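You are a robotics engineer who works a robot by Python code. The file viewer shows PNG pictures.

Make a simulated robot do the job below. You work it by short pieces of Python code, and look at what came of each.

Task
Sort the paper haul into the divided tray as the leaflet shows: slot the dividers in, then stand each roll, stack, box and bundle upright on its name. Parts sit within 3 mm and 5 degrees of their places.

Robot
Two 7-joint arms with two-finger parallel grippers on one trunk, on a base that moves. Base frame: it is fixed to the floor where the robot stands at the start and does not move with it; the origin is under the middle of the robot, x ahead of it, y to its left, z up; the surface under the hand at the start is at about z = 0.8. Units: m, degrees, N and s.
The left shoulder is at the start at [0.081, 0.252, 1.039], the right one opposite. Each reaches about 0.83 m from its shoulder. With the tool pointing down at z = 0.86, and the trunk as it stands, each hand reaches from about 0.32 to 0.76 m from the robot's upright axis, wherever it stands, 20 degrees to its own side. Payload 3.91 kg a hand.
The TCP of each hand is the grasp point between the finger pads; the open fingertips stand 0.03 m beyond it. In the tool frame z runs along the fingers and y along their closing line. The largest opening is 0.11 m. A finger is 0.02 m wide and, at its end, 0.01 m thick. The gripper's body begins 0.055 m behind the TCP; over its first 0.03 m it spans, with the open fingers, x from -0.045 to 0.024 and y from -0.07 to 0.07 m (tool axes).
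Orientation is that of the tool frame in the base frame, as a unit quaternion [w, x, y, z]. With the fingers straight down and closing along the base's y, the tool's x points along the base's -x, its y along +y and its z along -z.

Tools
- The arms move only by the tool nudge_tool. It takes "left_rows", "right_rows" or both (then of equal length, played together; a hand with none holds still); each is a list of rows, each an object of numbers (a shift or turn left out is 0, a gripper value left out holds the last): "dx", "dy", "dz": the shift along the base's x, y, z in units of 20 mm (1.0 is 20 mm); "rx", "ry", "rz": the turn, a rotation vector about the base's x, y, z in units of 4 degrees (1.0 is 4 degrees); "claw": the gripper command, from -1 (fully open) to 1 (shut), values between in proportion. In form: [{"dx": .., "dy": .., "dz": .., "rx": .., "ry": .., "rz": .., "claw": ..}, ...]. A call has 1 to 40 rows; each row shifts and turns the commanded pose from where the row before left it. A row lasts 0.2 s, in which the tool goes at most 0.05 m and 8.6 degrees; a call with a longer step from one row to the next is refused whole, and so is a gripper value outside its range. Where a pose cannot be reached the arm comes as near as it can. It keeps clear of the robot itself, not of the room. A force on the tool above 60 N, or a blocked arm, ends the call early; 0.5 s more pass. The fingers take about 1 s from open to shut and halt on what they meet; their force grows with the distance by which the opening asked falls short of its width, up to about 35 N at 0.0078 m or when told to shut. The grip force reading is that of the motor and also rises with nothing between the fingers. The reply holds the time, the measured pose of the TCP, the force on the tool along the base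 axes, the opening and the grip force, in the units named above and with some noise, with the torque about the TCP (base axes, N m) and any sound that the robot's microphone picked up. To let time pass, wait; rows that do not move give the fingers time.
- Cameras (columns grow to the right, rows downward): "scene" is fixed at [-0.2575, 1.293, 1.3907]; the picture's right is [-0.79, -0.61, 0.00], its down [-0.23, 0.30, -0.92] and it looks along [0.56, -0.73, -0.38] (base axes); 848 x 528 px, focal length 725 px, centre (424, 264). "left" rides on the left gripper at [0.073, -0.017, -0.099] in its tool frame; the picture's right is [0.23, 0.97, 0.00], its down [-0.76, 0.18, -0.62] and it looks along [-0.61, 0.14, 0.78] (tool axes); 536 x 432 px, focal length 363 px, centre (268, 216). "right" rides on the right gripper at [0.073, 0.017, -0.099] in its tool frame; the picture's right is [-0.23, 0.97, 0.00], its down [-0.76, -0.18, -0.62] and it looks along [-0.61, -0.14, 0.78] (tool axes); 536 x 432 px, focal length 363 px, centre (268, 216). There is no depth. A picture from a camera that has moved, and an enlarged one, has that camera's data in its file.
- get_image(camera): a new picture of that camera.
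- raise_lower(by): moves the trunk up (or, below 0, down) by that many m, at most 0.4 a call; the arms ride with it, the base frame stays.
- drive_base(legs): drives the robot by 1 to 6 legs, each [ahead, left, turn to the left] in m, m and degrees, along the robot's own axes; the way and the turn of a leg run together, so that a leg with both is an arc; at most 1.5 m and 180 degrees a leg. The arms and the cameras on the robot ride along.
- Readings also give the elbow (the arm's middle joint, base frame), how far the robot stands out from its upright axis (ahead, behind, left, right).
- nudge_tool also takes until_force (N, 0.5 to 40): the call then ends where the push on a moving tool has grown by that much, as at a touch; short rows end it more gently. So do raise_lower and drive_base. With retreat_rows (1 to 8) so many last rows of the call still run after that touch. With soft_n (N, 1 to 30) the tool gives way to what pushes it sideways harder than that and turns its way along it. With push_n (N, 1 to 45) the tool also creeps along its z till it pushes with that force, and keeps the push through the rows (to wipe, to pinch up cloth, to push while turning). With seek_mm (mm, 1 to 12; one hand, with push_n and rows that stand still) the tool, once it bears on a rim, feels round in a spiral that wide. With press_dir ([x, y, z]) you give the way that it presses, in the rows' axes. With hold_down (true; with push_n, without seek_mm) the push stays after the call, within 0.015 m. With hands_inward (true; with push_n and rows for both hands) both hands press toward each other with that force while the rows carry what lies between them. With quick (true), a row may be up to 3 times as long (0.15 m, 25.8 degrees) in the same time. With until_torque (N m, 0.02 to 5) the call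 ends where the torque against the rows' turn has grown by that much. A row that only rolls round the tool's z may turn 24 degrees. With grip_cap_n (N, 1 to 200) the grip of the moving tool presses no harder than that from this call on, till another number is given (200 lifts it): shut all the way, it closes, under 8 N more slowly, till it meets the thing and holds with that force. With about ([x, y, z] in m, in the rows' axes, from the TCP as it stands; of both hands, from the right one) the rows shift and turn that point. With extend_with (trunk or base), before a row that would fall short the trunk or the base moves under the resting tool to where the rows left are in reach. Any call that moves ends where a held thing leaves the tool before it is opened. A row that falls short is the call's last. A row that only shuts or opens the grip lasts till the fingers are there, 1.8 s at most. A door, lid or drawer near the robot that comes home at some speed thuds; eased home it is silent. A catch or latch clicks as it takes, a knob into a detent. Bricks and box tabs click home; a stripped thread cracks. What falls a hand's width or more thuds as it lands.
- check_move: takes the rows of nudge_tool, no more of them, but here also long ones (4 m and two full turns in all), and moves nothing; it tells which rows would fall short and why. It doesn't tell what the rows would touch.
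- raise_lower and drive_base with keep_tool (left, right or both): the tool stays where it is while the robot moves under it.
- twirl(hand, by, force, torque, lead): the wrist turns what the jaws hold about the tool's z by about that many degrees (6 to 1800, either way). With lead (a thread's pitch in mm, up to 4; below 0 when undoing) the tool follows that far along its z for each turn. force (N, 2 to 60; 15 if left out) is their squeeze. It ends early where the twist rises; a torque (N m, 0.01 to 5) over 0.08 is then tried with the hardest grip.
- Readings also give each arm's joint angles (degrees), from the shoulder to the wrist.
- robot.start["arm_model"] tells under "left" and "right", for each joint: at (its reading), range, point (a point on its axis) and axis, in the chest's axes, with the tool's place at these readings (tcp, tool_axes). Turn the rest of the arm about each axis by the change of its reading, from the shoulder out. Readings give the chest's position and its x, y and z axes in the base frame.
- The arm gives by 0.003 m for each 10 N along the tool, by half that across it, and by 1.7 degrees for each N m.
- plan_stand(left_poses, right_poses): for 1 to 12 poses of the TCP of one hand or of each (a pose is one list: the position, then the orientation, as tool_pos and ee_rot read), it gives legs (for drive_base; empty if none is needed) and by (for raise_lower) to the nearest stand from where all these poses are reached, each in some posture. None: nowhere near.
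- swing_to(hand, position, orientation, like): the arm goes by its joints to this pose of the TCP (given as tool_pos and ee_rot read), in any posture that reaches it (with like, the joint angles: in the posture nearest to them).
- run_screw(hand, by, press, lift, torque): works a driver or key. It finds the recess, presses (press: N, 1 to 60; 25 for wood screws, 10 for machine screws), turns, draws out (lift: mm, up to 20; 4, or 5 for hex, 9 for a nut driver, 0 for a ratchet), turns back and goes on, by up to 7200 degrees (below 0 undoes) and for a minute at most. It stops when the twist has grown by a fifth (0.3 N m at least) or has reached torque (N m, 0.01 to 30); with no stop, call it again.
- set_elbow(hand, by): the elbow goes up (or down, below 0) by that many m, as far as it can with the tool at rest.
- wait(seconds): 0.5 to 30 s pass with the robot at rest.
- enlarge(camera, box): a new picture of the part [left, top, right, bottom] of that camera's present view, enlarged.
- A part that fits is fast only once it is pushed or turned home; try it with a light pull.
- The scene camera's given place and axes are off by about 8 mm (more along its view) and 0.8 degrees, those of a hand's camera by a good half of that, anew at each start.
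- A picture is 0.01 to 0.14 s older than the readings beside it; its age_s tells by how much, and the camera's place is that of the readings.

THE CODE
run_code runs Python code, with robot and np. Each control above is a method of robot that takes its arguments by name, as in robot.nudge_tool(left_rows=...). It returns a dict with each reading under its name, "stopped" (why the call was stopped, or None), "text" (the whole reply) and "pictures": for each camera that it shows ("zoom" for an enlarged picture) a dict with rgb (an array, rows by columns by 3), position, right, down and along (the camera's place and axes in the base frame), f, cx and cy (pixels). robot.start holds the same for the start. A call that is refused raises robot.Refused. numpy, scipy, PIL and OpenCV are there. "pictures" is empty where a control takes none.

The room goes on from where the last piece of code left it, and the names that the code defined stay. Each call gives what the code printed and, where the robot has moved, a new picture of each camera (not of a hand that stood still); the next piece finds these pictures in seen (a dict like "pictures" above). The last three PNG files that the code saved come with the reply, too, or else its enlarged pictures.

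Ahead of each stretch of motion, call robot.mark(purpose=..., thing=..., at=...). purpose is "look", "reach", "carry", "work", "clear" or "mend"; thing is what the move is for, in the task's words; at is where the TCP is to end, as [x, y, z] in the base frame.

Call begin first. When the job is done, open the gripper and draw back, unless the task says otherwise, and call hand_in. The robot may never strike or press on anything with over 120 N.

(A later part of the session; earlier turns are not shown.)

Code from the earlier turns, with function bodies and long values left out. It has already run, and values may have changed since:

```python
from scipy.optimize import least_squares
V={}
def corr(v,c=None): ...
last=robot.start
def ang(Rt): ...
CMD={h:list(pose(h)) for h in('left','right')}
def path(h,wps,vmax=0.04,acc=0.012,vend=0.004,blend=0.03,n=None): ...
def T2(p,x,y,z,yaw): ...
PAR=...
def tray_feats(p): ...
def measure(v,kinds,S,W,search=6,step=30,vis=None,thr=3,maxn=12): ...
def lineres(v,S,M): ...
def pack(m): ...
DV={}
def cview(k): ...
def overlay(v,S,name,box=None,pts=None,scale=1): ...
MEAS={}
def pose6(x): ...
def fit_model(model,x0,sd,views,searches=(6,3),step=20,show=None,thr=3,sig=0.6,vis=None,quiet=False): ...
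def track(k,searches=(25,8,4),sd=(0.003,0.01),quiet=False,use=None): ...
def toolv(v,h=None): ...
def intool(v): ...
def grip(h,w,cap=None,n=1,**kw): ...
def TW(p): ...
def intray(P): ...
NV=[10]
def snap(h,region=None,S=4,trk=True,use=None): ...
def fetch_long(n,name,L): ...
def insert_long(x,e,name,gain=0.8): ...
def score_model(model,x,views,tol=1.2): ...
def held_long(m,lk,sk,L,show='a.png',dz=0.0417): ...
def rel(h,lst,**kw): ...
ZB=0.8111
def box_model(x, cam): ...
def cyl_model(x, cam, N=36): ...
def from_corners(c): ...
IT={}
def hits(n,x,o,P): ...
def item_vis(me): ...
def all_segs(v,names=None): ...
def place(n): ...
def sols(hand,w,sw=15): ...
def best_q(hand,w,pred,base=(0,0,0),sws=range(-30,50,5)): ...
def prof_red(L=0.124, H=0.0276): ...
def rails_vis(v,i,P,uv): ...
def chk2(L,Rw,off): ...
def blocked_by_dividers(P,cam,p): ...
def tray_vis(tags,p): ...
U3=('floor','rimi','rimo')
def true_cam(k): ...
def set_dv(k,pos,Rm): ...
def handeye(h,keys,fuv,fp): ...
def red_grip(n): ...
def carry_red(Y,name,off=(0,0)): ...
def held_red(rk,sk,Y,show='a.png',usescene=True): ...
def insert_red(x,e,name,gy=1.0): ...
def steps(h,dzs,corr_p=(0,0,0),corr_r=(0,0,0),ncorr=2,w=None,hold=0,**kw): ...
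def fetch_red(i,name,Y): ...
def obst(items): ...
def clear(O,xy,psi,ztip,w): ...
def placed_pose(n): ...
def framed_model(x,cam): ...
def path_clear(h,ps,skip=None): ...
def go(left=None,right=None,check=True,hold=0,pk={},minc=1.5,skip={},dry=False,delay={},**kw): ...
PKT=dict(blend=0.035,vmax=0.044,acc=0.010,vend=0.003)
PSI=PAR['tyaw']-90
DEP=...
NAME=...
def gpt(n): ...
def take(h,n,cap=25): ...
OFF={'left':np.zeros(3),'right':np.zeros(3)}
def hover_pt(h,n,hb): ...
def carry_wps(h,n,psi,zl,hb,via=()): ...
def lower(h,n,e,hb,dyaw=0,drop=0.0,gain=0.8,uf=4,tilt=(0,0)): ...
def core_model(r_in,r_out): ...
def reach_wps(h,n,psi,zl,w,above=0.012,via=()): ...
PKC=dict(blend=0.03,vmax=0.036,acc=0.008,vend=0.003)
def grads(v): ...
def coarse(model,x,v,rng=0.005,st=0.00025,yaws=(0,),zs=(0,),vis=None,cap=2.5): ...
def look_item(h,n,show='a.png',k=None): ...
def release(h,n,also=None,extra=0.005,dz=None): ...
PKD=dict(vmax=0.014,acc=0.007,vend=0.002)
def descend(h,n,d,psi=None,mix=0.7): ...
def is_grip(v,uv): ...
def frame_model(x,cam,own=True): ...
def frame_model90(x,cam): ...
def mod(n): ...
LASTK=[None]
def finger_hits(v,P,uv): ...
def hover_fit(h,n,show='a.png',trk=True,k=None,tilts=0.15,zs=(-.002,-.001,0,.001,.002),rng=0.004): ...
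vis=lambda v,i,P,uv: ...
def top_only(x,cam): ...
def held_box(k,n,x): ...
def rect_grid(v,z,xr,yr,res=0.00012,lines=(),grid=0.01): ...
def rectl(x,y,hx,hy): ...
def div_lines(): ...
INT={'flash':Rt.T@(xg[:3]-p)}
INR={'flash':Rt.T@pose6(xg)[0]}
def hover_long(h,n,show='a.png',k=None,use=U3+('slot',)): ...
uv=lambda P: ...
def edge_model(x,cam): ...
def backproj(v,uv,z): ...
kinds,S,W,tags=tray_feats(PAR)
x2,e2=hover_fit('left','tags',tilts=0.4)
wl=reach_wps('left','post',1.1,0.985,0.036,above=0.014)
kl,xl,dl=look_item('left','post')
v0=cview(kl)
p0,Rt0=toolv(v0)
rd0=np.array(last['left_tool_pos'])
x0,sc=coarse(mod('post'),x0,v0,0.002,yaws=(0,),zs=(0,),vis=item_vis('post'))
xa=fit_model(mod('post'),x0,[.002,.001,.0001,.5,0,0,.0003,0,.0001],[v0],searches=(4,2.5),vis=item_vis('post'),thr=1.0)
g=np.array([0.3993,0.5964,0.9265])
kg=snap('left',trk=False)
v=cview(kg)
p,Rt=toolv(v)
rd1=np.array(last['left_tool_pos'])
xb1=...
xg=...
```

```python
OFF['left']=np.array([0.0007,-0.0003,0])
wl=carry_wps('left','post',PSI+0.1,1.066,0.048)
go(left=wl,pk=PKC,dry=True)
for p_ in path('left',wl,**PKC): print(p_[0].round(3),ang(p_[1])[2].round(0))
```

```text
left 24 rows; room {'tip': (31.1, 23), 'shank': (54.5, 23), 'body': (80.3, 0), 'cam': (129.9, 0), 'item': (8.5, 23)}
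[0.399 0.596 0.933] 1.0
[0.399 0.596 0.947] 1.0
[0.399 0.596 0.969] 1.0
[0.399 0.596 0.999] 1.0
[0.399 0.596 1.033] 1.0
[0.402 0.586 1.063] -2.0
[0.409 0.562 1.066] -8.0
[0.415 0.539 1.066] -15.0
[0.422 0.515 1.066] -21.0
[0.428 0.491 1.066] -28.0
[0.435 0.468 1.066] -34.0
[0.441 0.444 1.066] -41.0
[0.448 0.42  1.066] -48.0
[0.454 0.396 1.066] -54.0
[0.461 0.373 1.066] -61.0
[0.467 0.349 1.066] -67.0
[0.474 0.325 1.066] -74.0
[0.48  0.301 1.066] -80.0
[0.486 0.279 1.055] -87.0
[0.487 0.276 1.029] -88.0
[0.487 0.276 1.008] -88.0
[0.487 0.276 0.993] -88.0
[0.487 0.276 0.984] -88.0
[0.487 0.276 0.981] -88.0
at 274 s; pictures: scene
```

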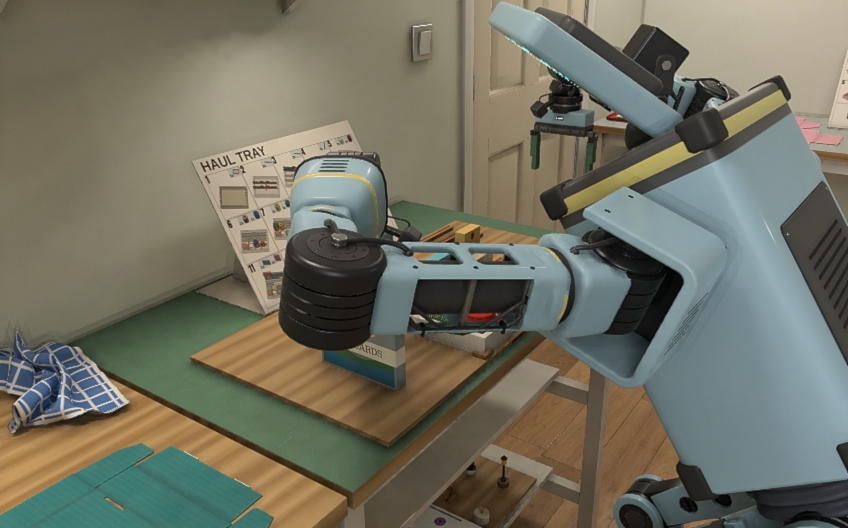

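```python
t=hover_pt('left','post',0.048); pL=CMD['left'][0]
wl=[(pL[0],pL[1],1.066),(0.478,0.325,1.066,PSI+2.5),(t[0],t[1],1.062,PSI+0.1),(*t,)]
robot.mark(purpose='carry',thing=NAME['post'],at=hover_pt('left','post',0).tolist())
r=go(left=wl,pk=PKC)
x,e=hover_long('left','post')
ks=snap('scene',region=[370,180,530,320]); vs=corr(V[ks]); KS2=ks
overlay(vs,list(mod('post')(x,vs['position']).values())+all_segs(vs,['punch','tags','play']),'b.png',(370*4,180*4,530*4,320*4),scale=2)
```

```text
left 24 rows; room {'tip': (31.1, 23), 'shank': (54.5, 23), 'body': (80.4, 0), 'cam': (130.0, 0), 'item': (8.5, 23)}
t=278.9 left cam-tool [0.4867 0.2765 0.9805] [  0.31   0.29 -87.84] | read [0.4887, 0.2741, 0.981] [  0.24   0.25 -87.73] | cmd [0.4872 0.2757 0.9811] [  0.     0.   -87.54]
   F [-0.1, 0.7, -1.9] T [-0.02, 0.0, 0.0] w 0.0216 g 23.1 q [138.4, 5.2, -88.2, 75.4, 103.8, -97.1, -16.5] stop=None
   >> left joints allow a turn about the tool's z of : [150.0, -210.0]
track l89 4 med 0.15 p80 0.33 d [-0.05  0.65 -0.03 -1.43 -0.31  1.38] +- [0.78 0.72 1.14 2.46 2.43 1.8 ]
fit [0.48605, 0.27652, 0.86571, 2.2906, 0.09601, 0.32901, 0.02184, 0.14785, 0.10493] 
  +- [3e-05, 0.0, 0.00012, 0.03225, 0.01786, 0.12553, 0.0, 0.0, 0.0] [(42, 0.11)]
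post bottom off mm [-0.47  0.58 48.6 ] from grip alone [-0.54  0.58 48.41] tilt [0.1  0.33] dyaw -0.06 tool-cmd [-0.39  0.23 -0.  ] [  0.24   0.23 -87.91]
at 279 s; pictures: scene, left, a.png, b.png
```

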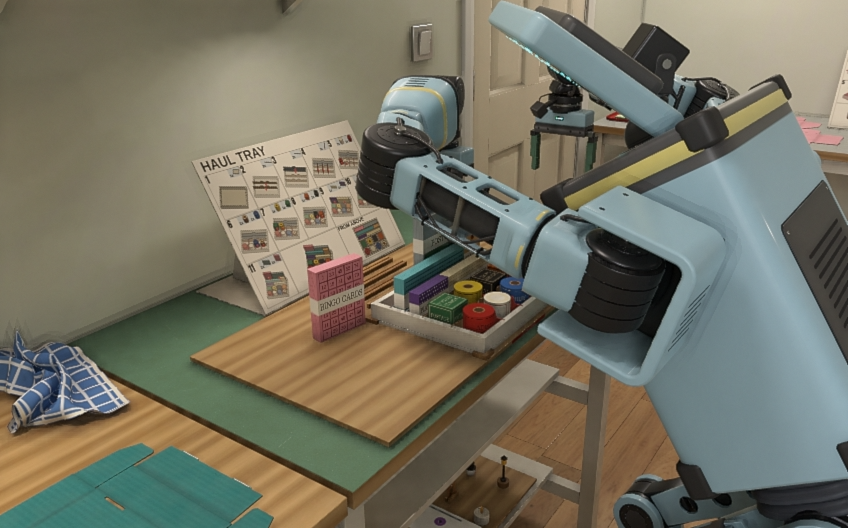

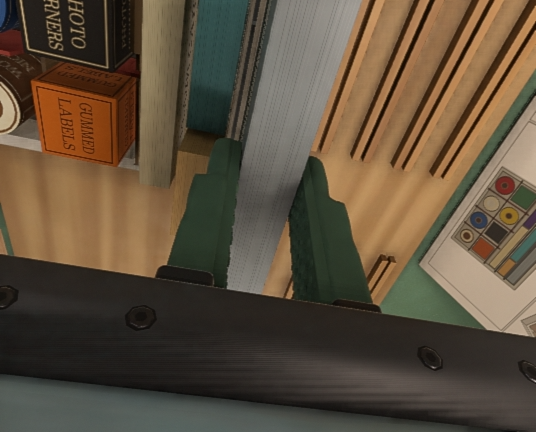

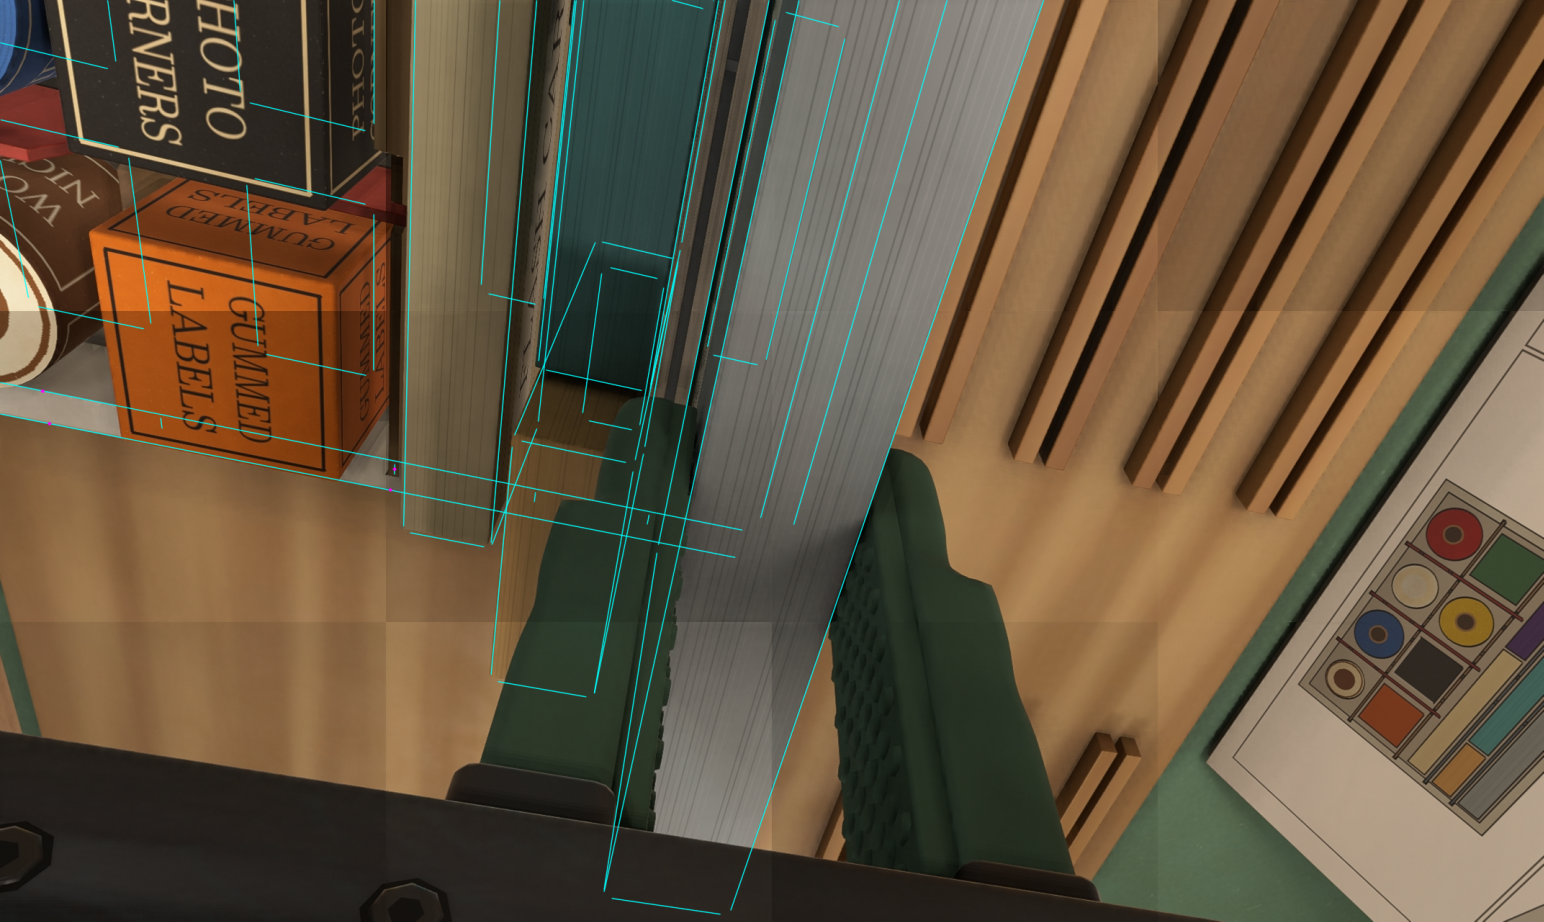

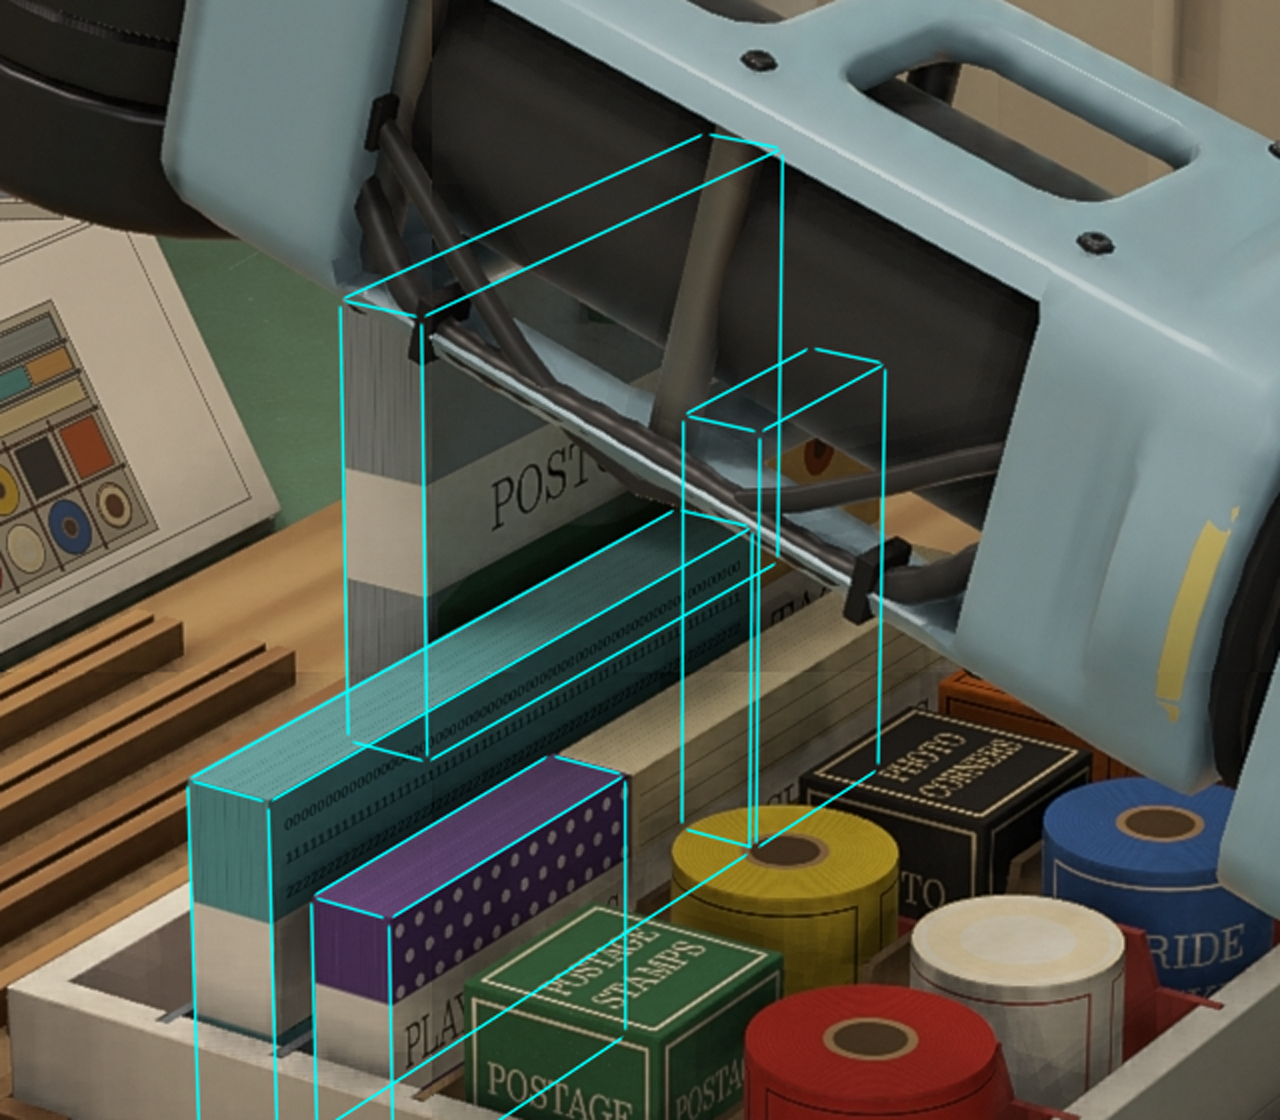

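```python
def sc_edges(n,x,vs,ok):
    return fit_model(mod(n),x,[.0003,.002,.0003,0,0,0,0,0,0],[vs],searches=(4,2.5),step=8,vis=lambda v,i,P,uv:ok(P,uv),thr=1.0)
xs=sc_edges('post',x,vs,lambda P,uv:0.90<P[2]<0.95 and P[1]>0.345 and uv[1]<(180*4+640/2))
print((intray(xs[:3])-intray(place('post')))*1000)
xs2=sc_edges('punch',IT['punch'],vs,lambda P,uv:0.855<P[2]<0.895 and P[1]>0.44)
print((intray(xs2[:3])-intray(place('punch')))*1000)
```

```text
fit [0.48603, 0.27595, 0.86571, 2.2906, 0.09601, 0.32901, 0.02184, 0.14785, 0.10493] 
  +- [0.00029, 0.00038, 0.0003, 0.0, 0.0, 0.0, 0.0, 0.0, 0.0] [(24, 0.15)]
[-0.5107  0.0019 48.5953]
fit [0.45332, 0.35297, 0.81712, 2.35502, 0.0, 0.0, 0.02094, 0.18735, 0.08247] 
  +- [0.00029, 0.00036, 0.0003, 0.0, 0.0, 0.0, 0.0, 0.0, 0.0] [(19, 0.08)]
[-0.0109 -0.2316 -0.    ]
at 279 s; pictures: none, as the robot has not moved
```

```python
r=lower('left','post',np.array([-0.0004,0.0001,0]),0.0483,dyaw=0.1,gain=1.0)
x2,e2=hover_long('left','post')
ks=snap('scene',region=[370,180,530,320]); vs=corr(V[ks]); KS3=ks
overlay(vs,list(mod('post')(x2,vs['position']).values())+all_segs(vs,['punch','play']),'b.png',(370*4,200*4,500*4,320*4),scale=2)
```

```text
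t=282.2 left cam-tool [0.4854 0.2758 0.933 ] [  0.2    0.2  -87.81] | read [0.4868, 0.274, 0.9332] [  0.24   0.25 -87.73] | cmd [0.4876 0.2756 0.9313] [  0.     0.   -87.44]
   F [-0.3, 0.6, 0.2] T [-0.09, 0.02, 0.0] w 0.0216 g 23.3 q [134.5, 6.3, -91.0, 78.8, 100.9, -92.6, -15.1] stop=None
   >> left joints allow a turn about the tool's z of : [150.0, -190.0]
went down 0.0478 of 0.0483
numpy/_core/fromnumeric.py:3860: RuntimeWarning: Mean of empty slice.
  return _methods._mean(a, axis=axis, dtype=dtype,
numpy/_core/_methods.py:144: RuntimeWarning: invalid value encountered in scalar divide
  ret = ret.dtype.type(ret / rcount)
Traceback (most recent call last):
  File "code130", line 2, in <module>
    x2,e2=hover_long('left','post')
          ~~~~~~~~~~^^^^^^^^^^^^^^^
  File "code108", line 9, in hover_long
    k=snap(h,trk=False); track(k,searches=(18,8,4),sd=(0.0012,0.003),use=use)
                         ~~~~~^^^^^^^^^^^^^^^^^^^^^^^^^^^^^^^^^^^^^^^^^^^^^^^
  File "code21", line 12, in track
    if not quiet: print('track',k,len(e),'med',np.median(np.abs(e)).round(2),'p80',np.percentile(np.abs(e),80).round(2),'d',(d*1000).round(2),'+-',(np.sqrt(np.diag(np.linalg.inv(s.jac.T@s.jac)))*sd*1000).round(2))
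                                                                                   ~~~~~~~~~~~~~^^^^^^^^^^^^^^
IndexError: index -1 is out of bounds for axis 0 with size 0
at 282 s; pictures: scene, left, 1550_zoom.png, 1551_zoom.png, 1552_zoom.png
```

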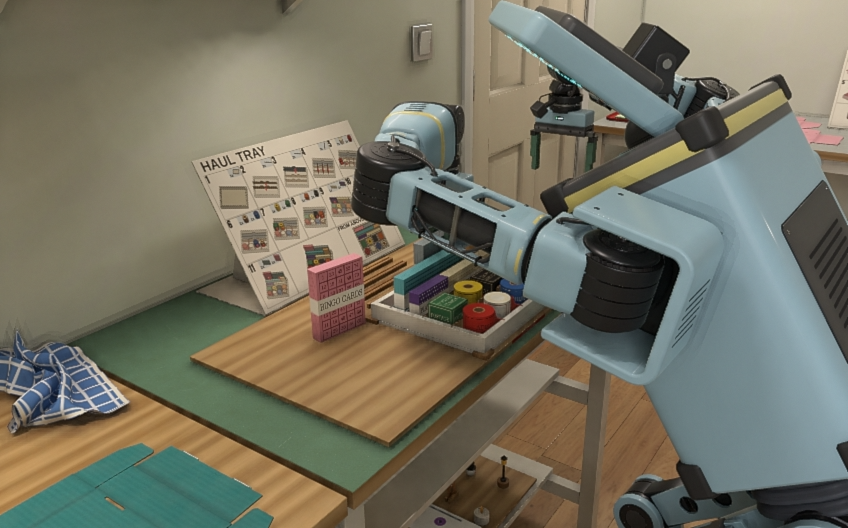

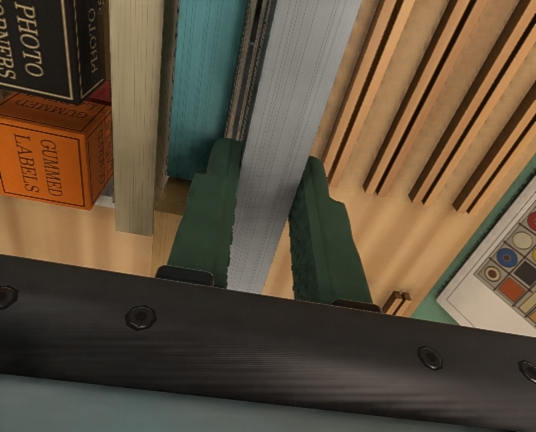

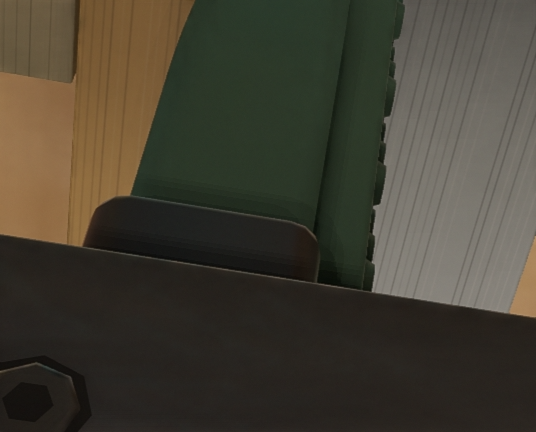

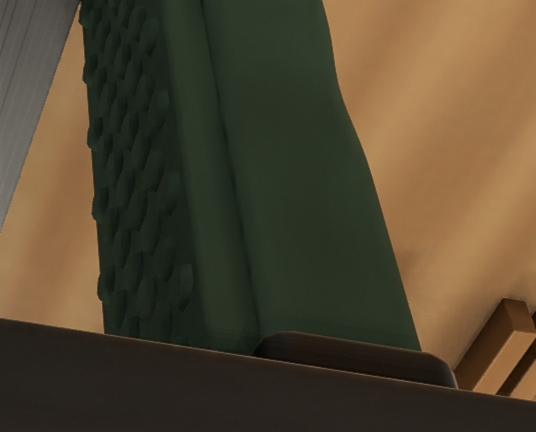

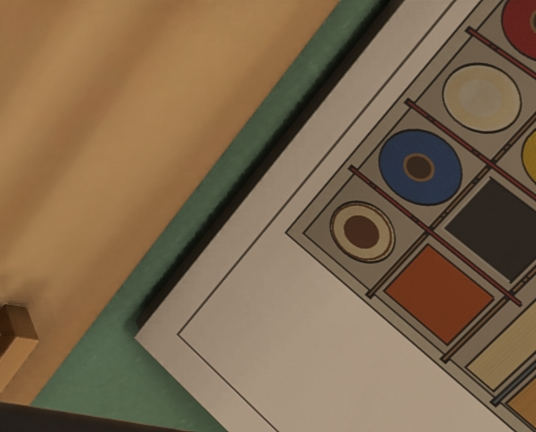

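```python
def setoff(n,dx,dy): IT[n]=placed_pose(n); IT[n][:2]+=T2([dx/1000,dy/1000,0],0,0,0,PAR['tyaw'])[:2]
setoff('flash',.45,.65); setoff('punch',.3,-.25); setoff('tags',0,.5); setoff('play',.35,-.3)
def track_items(k,names,extra={},searches=(12,6,3),sd=(0.0012,0.003),tray=True):
    base=corr(V[k]); d=DV.get(k,np.zeros(6))*0; sd=np.repeat(sd,3); allit={**IT,**extra}
    kinds,S,W,tg=tray_feats(PAR); vis0=tray_vis(tg,PAR); own=[None]*len(S); kinds=list(kinds); S=list(S); W=list(W); nt=len(S)
    for n in names:
        for s in mod(n)(IT[n],base['position']).values():
            if min(s[0][2],s[1][2])>IT[n][2]+IT[n][8]-.004: kinds.append('e'); S.append(np.array(s)); W.append(np.zeros(3)); own.append(n)
    S=np.array(S); W=np.array(W)
    def vis(v,i,P,uv):
        if finger_hits(v,P,uv) or any(hits(m,y,v['position'],P) for m,y in allit.items() if m!=own[i]): return False
        return (tray and tg[i] in U3+('slot',) and vis0(v,i,P,uv)) if i<nt else True
    for se in searches:
        M=pack(measure(corr(base,d),kinds,S,W,se,vis=vis,thr=1.5))
        def f(y):
            r=lineres(corr(base,y*sd),S,M)/max(0.7,se/5); return np.r_[np.sign(r)*np.sqrt(2*np.log1p(r*r/2)),y]
        s=least_squares(f,d/sd); d=s.x*sd
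    e=lineres(corr(base,d),S,M); DV[k]=d; MEAS[k]=M
    print('track',k,len(e),'med',np.median(np.abs(e)).round(2),'p80',np.percentile(np.abs(e),80).round(2),'d',(d*1000).round(2),'+-',(np.sqrt(np.diag(np.linalg.inv(s.jac.T@s.jac)))*sd*1000).round(2))
k='l%d'%NV[0]; print(k,k in V)
oldpost=IT['post'].copy(); IT['post']=placed_pose('post')
track_items(k,['flash','punch','tags'])
x2,e2=hover_long('left','post',k=k)
ks=snap('scene',region=[370,200,500,320]); vs=corr(V[ks]); KS3=ks
overlay(vs,list(mod('post')(x2,vs['position']).values())+all_segs(vs,['punch','play']),'b.png',(370*4,200*4,500*4,320*4),scale=2)
```

```text
l91 True
track l91 25 med 0.5 p80 2.0 d [-0.21  0.01  1.45  1.24  5.   -2.6 ] +- [0.2  0.21 0.46 1.1  1.78 0.69]
fit [0.48536, 0.27597, 0.81636, 2.7006, 0.04095, 0.39261, 0.02184, 0.14785, 0.10493] 
  +- [0.00027, 0.0, 0.00014, 0.03632, 0.14438, 0.13471, 0.0, 0.0, 0.0] [(29, 0.12)]
post bottom off mm [-1.17  0.06 -0.75] from grip alone [-1.1   0.05 -0.9 ] tilt [0.04 0.39] dyaw 0.35 tool-cmd [-1.61 -0.36  0.49] [  0.3    0.09 -87.52]
at 282 s; pictures: a.png, b.png
```

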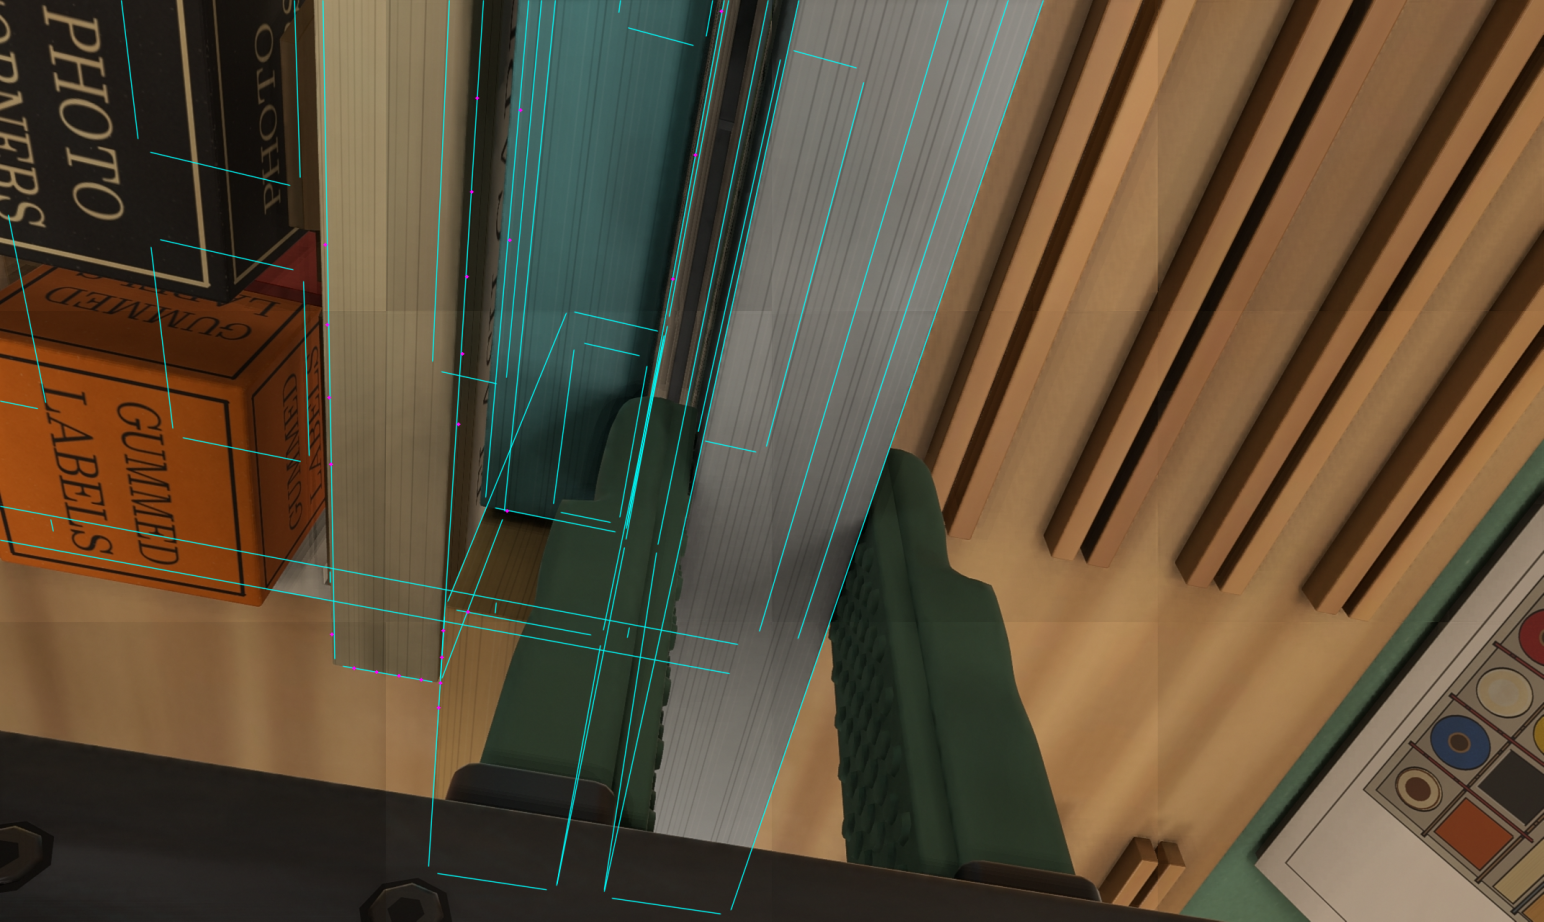

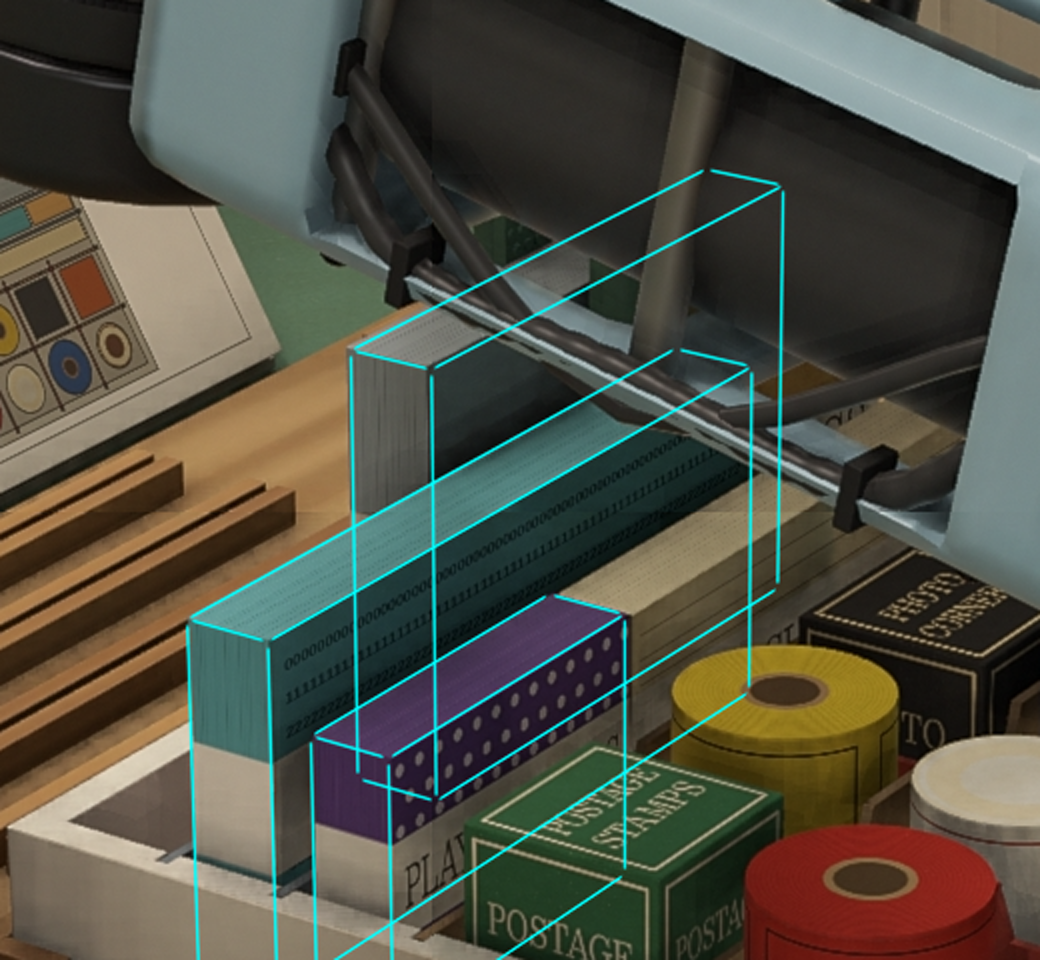

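```python
robot.mark(purpose='clear',thing=NAME['post'],at=CMD['left'][0].tolist())
r=release('left','post',extra=0.006,dz=0.001)
setoff('post',-0.9,0.1)
wl=reach_wps('left','bingo',-98.3,0.998,0.036,above=0.012)
robot.mark(purpose='reach',thing=NAME['bingo'],at=gpt('bingo').tolist())
r=go(left=wl,pk=PKT,minc=1.0)
kl,xl,dl=look_item('left','bingo')
v=cview(kl); x=fit_model(mod('bingo'),xl,[.001,.001,.0005,.5,0,0,.0005,.002,0],[v],searches=(8,4,2.5),vis=item_vis('bingo'),thr=1.0,show='a.png')
```

```text
t=282.9 left cam-tool [0.4853 0.2758 0.9328] [  0.17   0.2  -87.81] | read [0.4868, 0.274, 0.9331] [  0.24   0.25 -87.73] | cmd [0.4876 0.2756 0.9323] [  0.     0.   -87.44]
   F [-0.5, 0.0, -0.4] T [-0.01, 0.0, 0.01] w 0.0274 g 0.0 q [134.5, 6.3, -91.0, 78.9, 100.9, -92.5, -15.1] stop=None
   >> left joints allow a turn about the tool's z of : [150.0, -190.0]
left 12 rows; room {'tip': (1.0, 0), 'shank': (9.2, 0), 'body': (68.1, 0), 'cam': (85.1, 0)}
t=286.0 left cam-tool [0.5201 0.5189 0.9775] [  0.05  -0.02 -98.41] | read [0.5197, 0.5176, 0.9778] [  0.09   0.07 -98.35] | cmd [0.5212 0.5195 0.977 ] [  0.    0.  -98.3]
   F [0.2, 0.1, 0.4] T [0.0, -0.02, 0.01] w 0.0354 g 0.1 q [136.2, 38.7, -87.7, 89.4, 100.0, -100.4, -46.4] stop=None
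   >> left joints allow a turn about the tool's z of : [120.0, -220.0]
fit [0.52059, 0.51988, 0.81115, -8.48611, 0.0, 0.0, 0.02186, 0.09579, 0.12486] 
  +- [1e-05, 2e-05, 5e-05, 0.01588, 0.0, 0.0, 0.0, 0.0, 0.0] [(119, 0.36)]
bingo score 2.46 grip point from tool mm [  0.5   1.  -37.5] -> cmd [0.5217 0.5205 0.9394] planned [0.5212 0.5195 0.94  ] yaw -8.49 tool yaw -98.41
fit [0.52057, 0.52009, 0.81156, -8.48573, 0.0, 0.0, 0.02177, 0.09554, 0.12486] 
  +- [2e-05, 0.00023, 0.00044, 0.01594, 0.0, 0.0, 7e-05, 0.0003, 0.0] [(118, 0.32)]
at 286 s; pictures: scene, left, a.png
```

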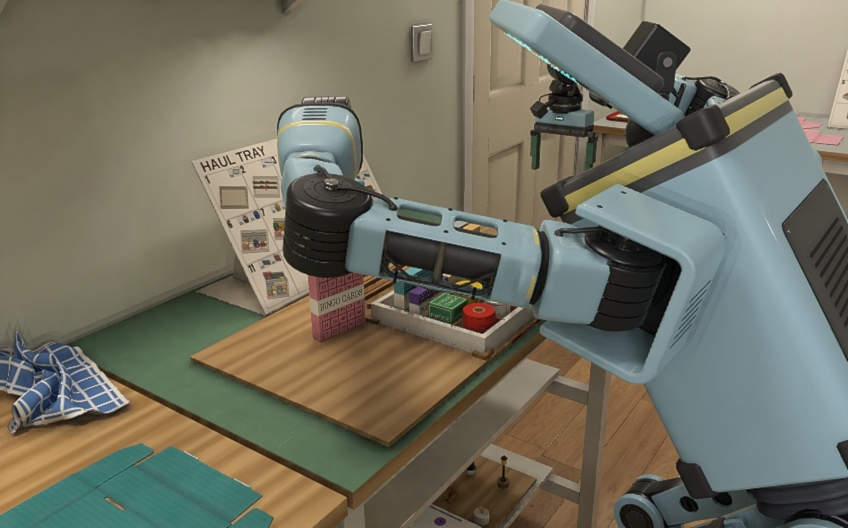

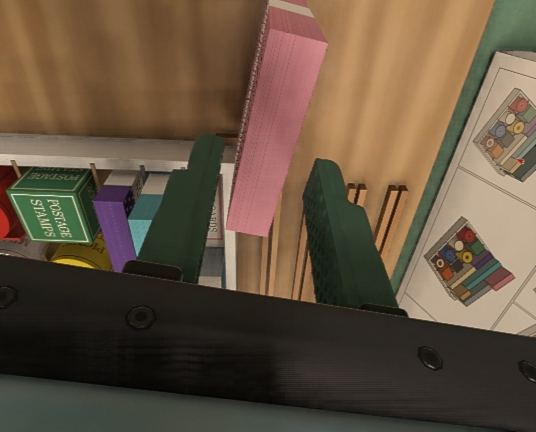

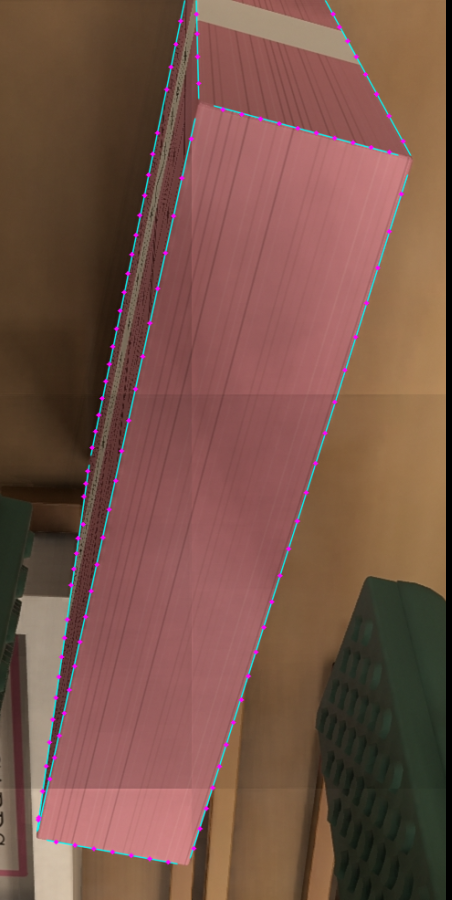

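```python
DEP['bingo']=0.023
g=np.array([0.5221,0.5202,0.9416]); robot.mark(purpose='reach',thing=NAME['bingo'],at=g.tolist())
r=go(left=[(*g,-98.35)],pk=PKD)
take('left','bingo')
OFF['left']=np.array([0.0015,-0.0003,0])
wl=carry_wps('left','bingo',PSI+0.1,1.068,0.112)
go(left=wl,pk=PKC,dry=True)
for p_ in path('left',wl,**PKC): print(p_[0].round(3),ang(p_[1])[2].round(0))
```

```text
left 5 rows; room {'tip': (6.3, 4), 'shank': (6.3, 4), 'body': (59.6, 4), 'cam': (76.6, 4)}
t=287.1 left cam-tool [0.5213 0.5213 0.943 ] [ -0.    -0.1  -98.36] | read [0.5222, 0.5187, 0.9427] [  0.09   0.07 -98.35] | cmd [0.5221 0.5202 0.9416] [  0.     0.   -98.35]
   F [-0.4, 0.2, -0.5] T [0.02, 0.01, 0.0] w 0.0354 g 0.1 q [132.7, 39.7, -88.4, 91.3, 97.4, -97.4, -46.1] stop=None
   >> left joints allow a turn about the tool's z of : [120.0, -220.0]
t=288.4 left cam-tool [0.5214 0.5214 0.9428] [ -0.    -0.08 -98.35] | read [0.5223, 0.5189, 0.9426] [  0.09   0.07 -98.35] | cmd [0.5221 0.5202 0.9416] [  0.     0.   -98.35]
   F [-0.2, 0.5, 0.1] T [0.0, -0.02, 0.04] w 0.0217 g 20.7 q [132.7, 39.7, -88.4, 91.3, 97.4, -97.4, -46.2] stop=None
   >> left joints allow a turn about the tool's z of : [120.0, -220.0]
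left 12 rows; room {'tip': (78.8, 0), 'shank': (84.0, 0), 'body': (105.8, 0), 'cam': (142.0, 0), 'item': (7.4, 11)}
[0.522 0.52  0.948] -98.0
[0.522 0.52  0.962] -98.0
[0.522 0.52  0.984] -98.0
[0.522 0.52  1.013] -98.0
[0.522 0.519 1.047] -98.0
[0.515 0.497 1.068] -96.0
[0.504 0.466 1.068] -93.0
[0.496 0.44  1.068] -91.0
[0.49  0.421 1.068] -89.0
[0.485 0.407 1.067] -88.0
[0.483 0.4   1.063] -88.0
[0.483 0.4   1.06 ] -88.0
at 288 s; pictures: scene, left
```

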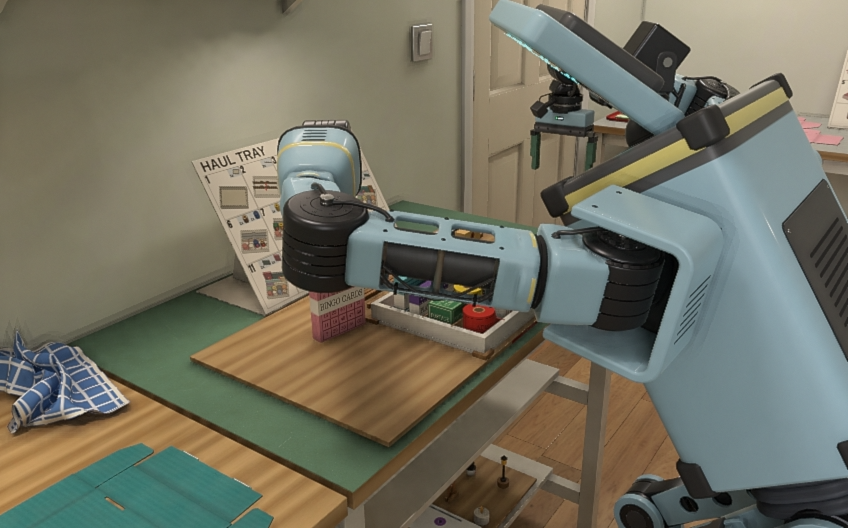

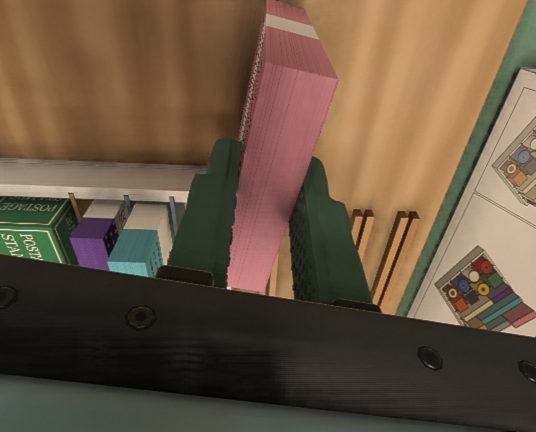

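```python
OFF['left']=np.array([0.0012,0.0012,0]); t=hover_pt('left','bingo',0.049); pL=CMD['left'][0]
wl=[(pL[0],pL[1],1.0),(*t,PSI+0.1)]
pk=dict(PKC,vmax=0.03,acc=0.007,vend=0.002,blend=0.025)
go(left=wl,pk=pk,dry=True)
for p_ in path('left',wl,**pk): print(p_[0].round(4),ang(p_[1])[2].round(1),(intray(p_[0])*1000).round(1))
```

```text
left 11 rows; room {'tip': (62.0, 10), 'shank': (80.9, 10), 'body': (105.0, 0), 'cam': (141.3, 0), 'item': (3.8, 10)}
[0.5221 0.5202 0.9466] -98.4 [135.5 193.4 129.5]
[0.5221 0.5202 0.9581] -98.4 [135.5 193.4 140.9]
[0.5221 0.5202 0.9759] -98.3 [135.4 193.4 158.8]
[0.5189 0.5105 0.9965] -97.5 [131.8 183.9 179.4]
[0.5103 0.4849 0.9991] -95.1 [122.3 158.6 182. ]
[0.5017 0.4589 0.9984] -92.8 [112.5 133.  181.3]
[0.4946 0.4377 0.9979] -90.8 [104.6 112.2 180.8]
[0.4892 0.4214 0.9975] -89.3 [ 98.5  96.1 180.4]
[0.4854 0.41   0.9972] -88.3 [ 94.2  84.8 180.1]
[0.4832 0.4034 0.997 ] -87.7 [ 91.8  78.3 179.9]
[0.4826 0.4016 0.997 ] -87.5 [ 91.1  76.6 179.9]
at 288 s; pictures: scene
```

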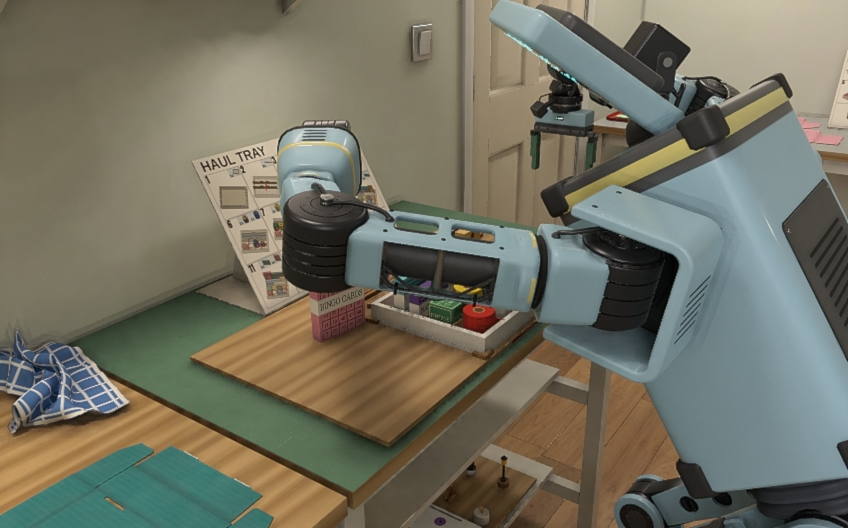

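```python
kg=snap('left',trk=False); v=cview(kg); p,Rt=toolv(v)
visf=lambda v,i,P,uv:not finger_hits(v,P,uv)
x0,sc=coarse(mod('bingo'),xl,v,0.003,yaws=(0,),zs=(-.002,-.001,0,.001,.002),vis=visf)
xg=fit_model(mod('bingo'),x0,[.001,.001,.001,.5,.3,.3,0,0,0],[v],searches=(4,2.5),vis=visf,thr=1.0,show='a.png')
INT['bingo']=Rt.T@(xg[:3]-p); INR['bingo']=Rt.T@pose6(xg)[0]; print(p,ang(Rt),INT['bingo']*1000)
```

```text
fit [0.52075, 0.52014, 0.81173, -8.47426, -0.08206, -0.0837, 0.02186, 0.09579, 0.12486] 
  +- [2e-05, 4e-05, 0.0001, 0.02167, 0.01279, 0.02081, 0.0, 0.0, 0.0] [(94, 0.27)]
[0.5214 0.5214 0.9428] [ -0.0005  -0.0789 -98.3477] [ -1.3545  -0.596  131.0794]
at 288 s; pictures: a.png
```

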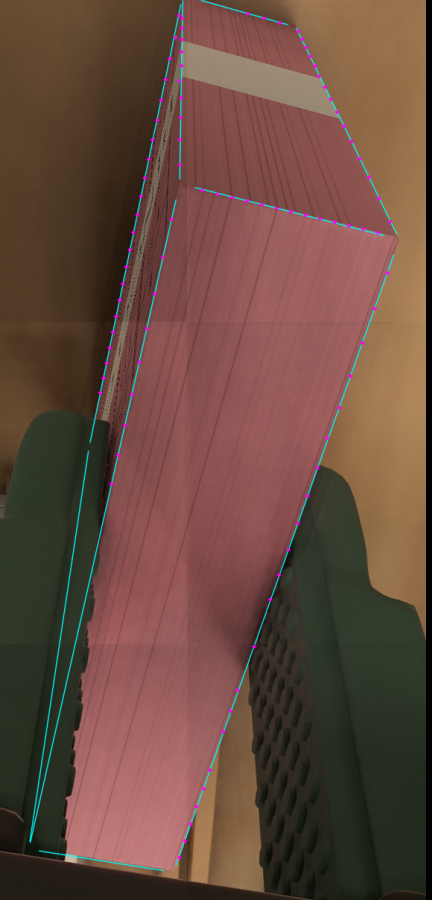

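```python
OFF['left']=np.array([0.0016,0.0017,0]); t=hover_pt('left','bingo',0.049)
wl=[(pL[0],pL[1],1.0),(*t,PSI+0.1)]
robot.mark(purpose='carry',thing=NAME['bingo'],at=hover_pt('left','bingo',0).tolist())
r=go(left=wl,pk=pk)
x,e=hover_fit('left','bingo',tilts=0.4)
v=cview(LASTK[0])
overlay(v,list(mod('bingo')(x,v['position']).values())+all_segs(v,['punch','play','post'])+[s for s,t in zip(S,tags) if t in('rimi','rimo','slot')],'b.png',(0,0,2144,1280),pts=MEAS[LASTK[0]][1],scale=0.72)
```

```text
left 11 rows; room {'tip': (62.3, 10), 'shank': (81.1, 10), 'body': (105.0, 0), 'cam': (141.3, 0), 'item': (4.3, 10)}
t=290.9 left cam-tool [0.482  0.4039 0.9986] [  0.26  -0.08 -88.01] | read [0.4822, 0.402, 0.9979] [  0.41  -0.07 -87.89] | cmd [0.483  0.4021 0.997 ] [  0.     0.   -87.54]
   F [0.7, -0.6, -2.6] T [-0.01, 0.02, 0.01] w 0.0217 g 21.0 q [139.2, 25.7, -86.5, 91.7, 104.6, -99.9, -20.2] stop=None
   >> left joints allow a turn about the tool's z of : [150.0, -200.0]
track l95 5 med 0.06 p80 0.28 d [ 0.34  0.21  0.16 -0.65  0.94 -0.15] +- [0.97 0.84 1.09 2.21 2.14 2.08]
fit [0.4822, 0.40302, 0.86729, 1.96379, -0.09898, 0.23978, 0.02186, 0.09579, 0.12486] 
  +- [2e-05, 4e-05, 0.00011, 0.02199, 0.0123, 0.02114, 0.0, 0.0, 0.0] [(98, 0.23)]
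bingo score 2.27 bottom off mm [ 0.89  2.53 50.17] top [0.67 2.01] tilt [-0.1   0.24] dyaw -0.39 in tool [ -1.21  -0.6  131.35] tool-cmd [-0.53  1.55  1.67] [  0.24  -0.12 -87.97]
at 291 s; pictures: scene, left, a.png, b.png
```

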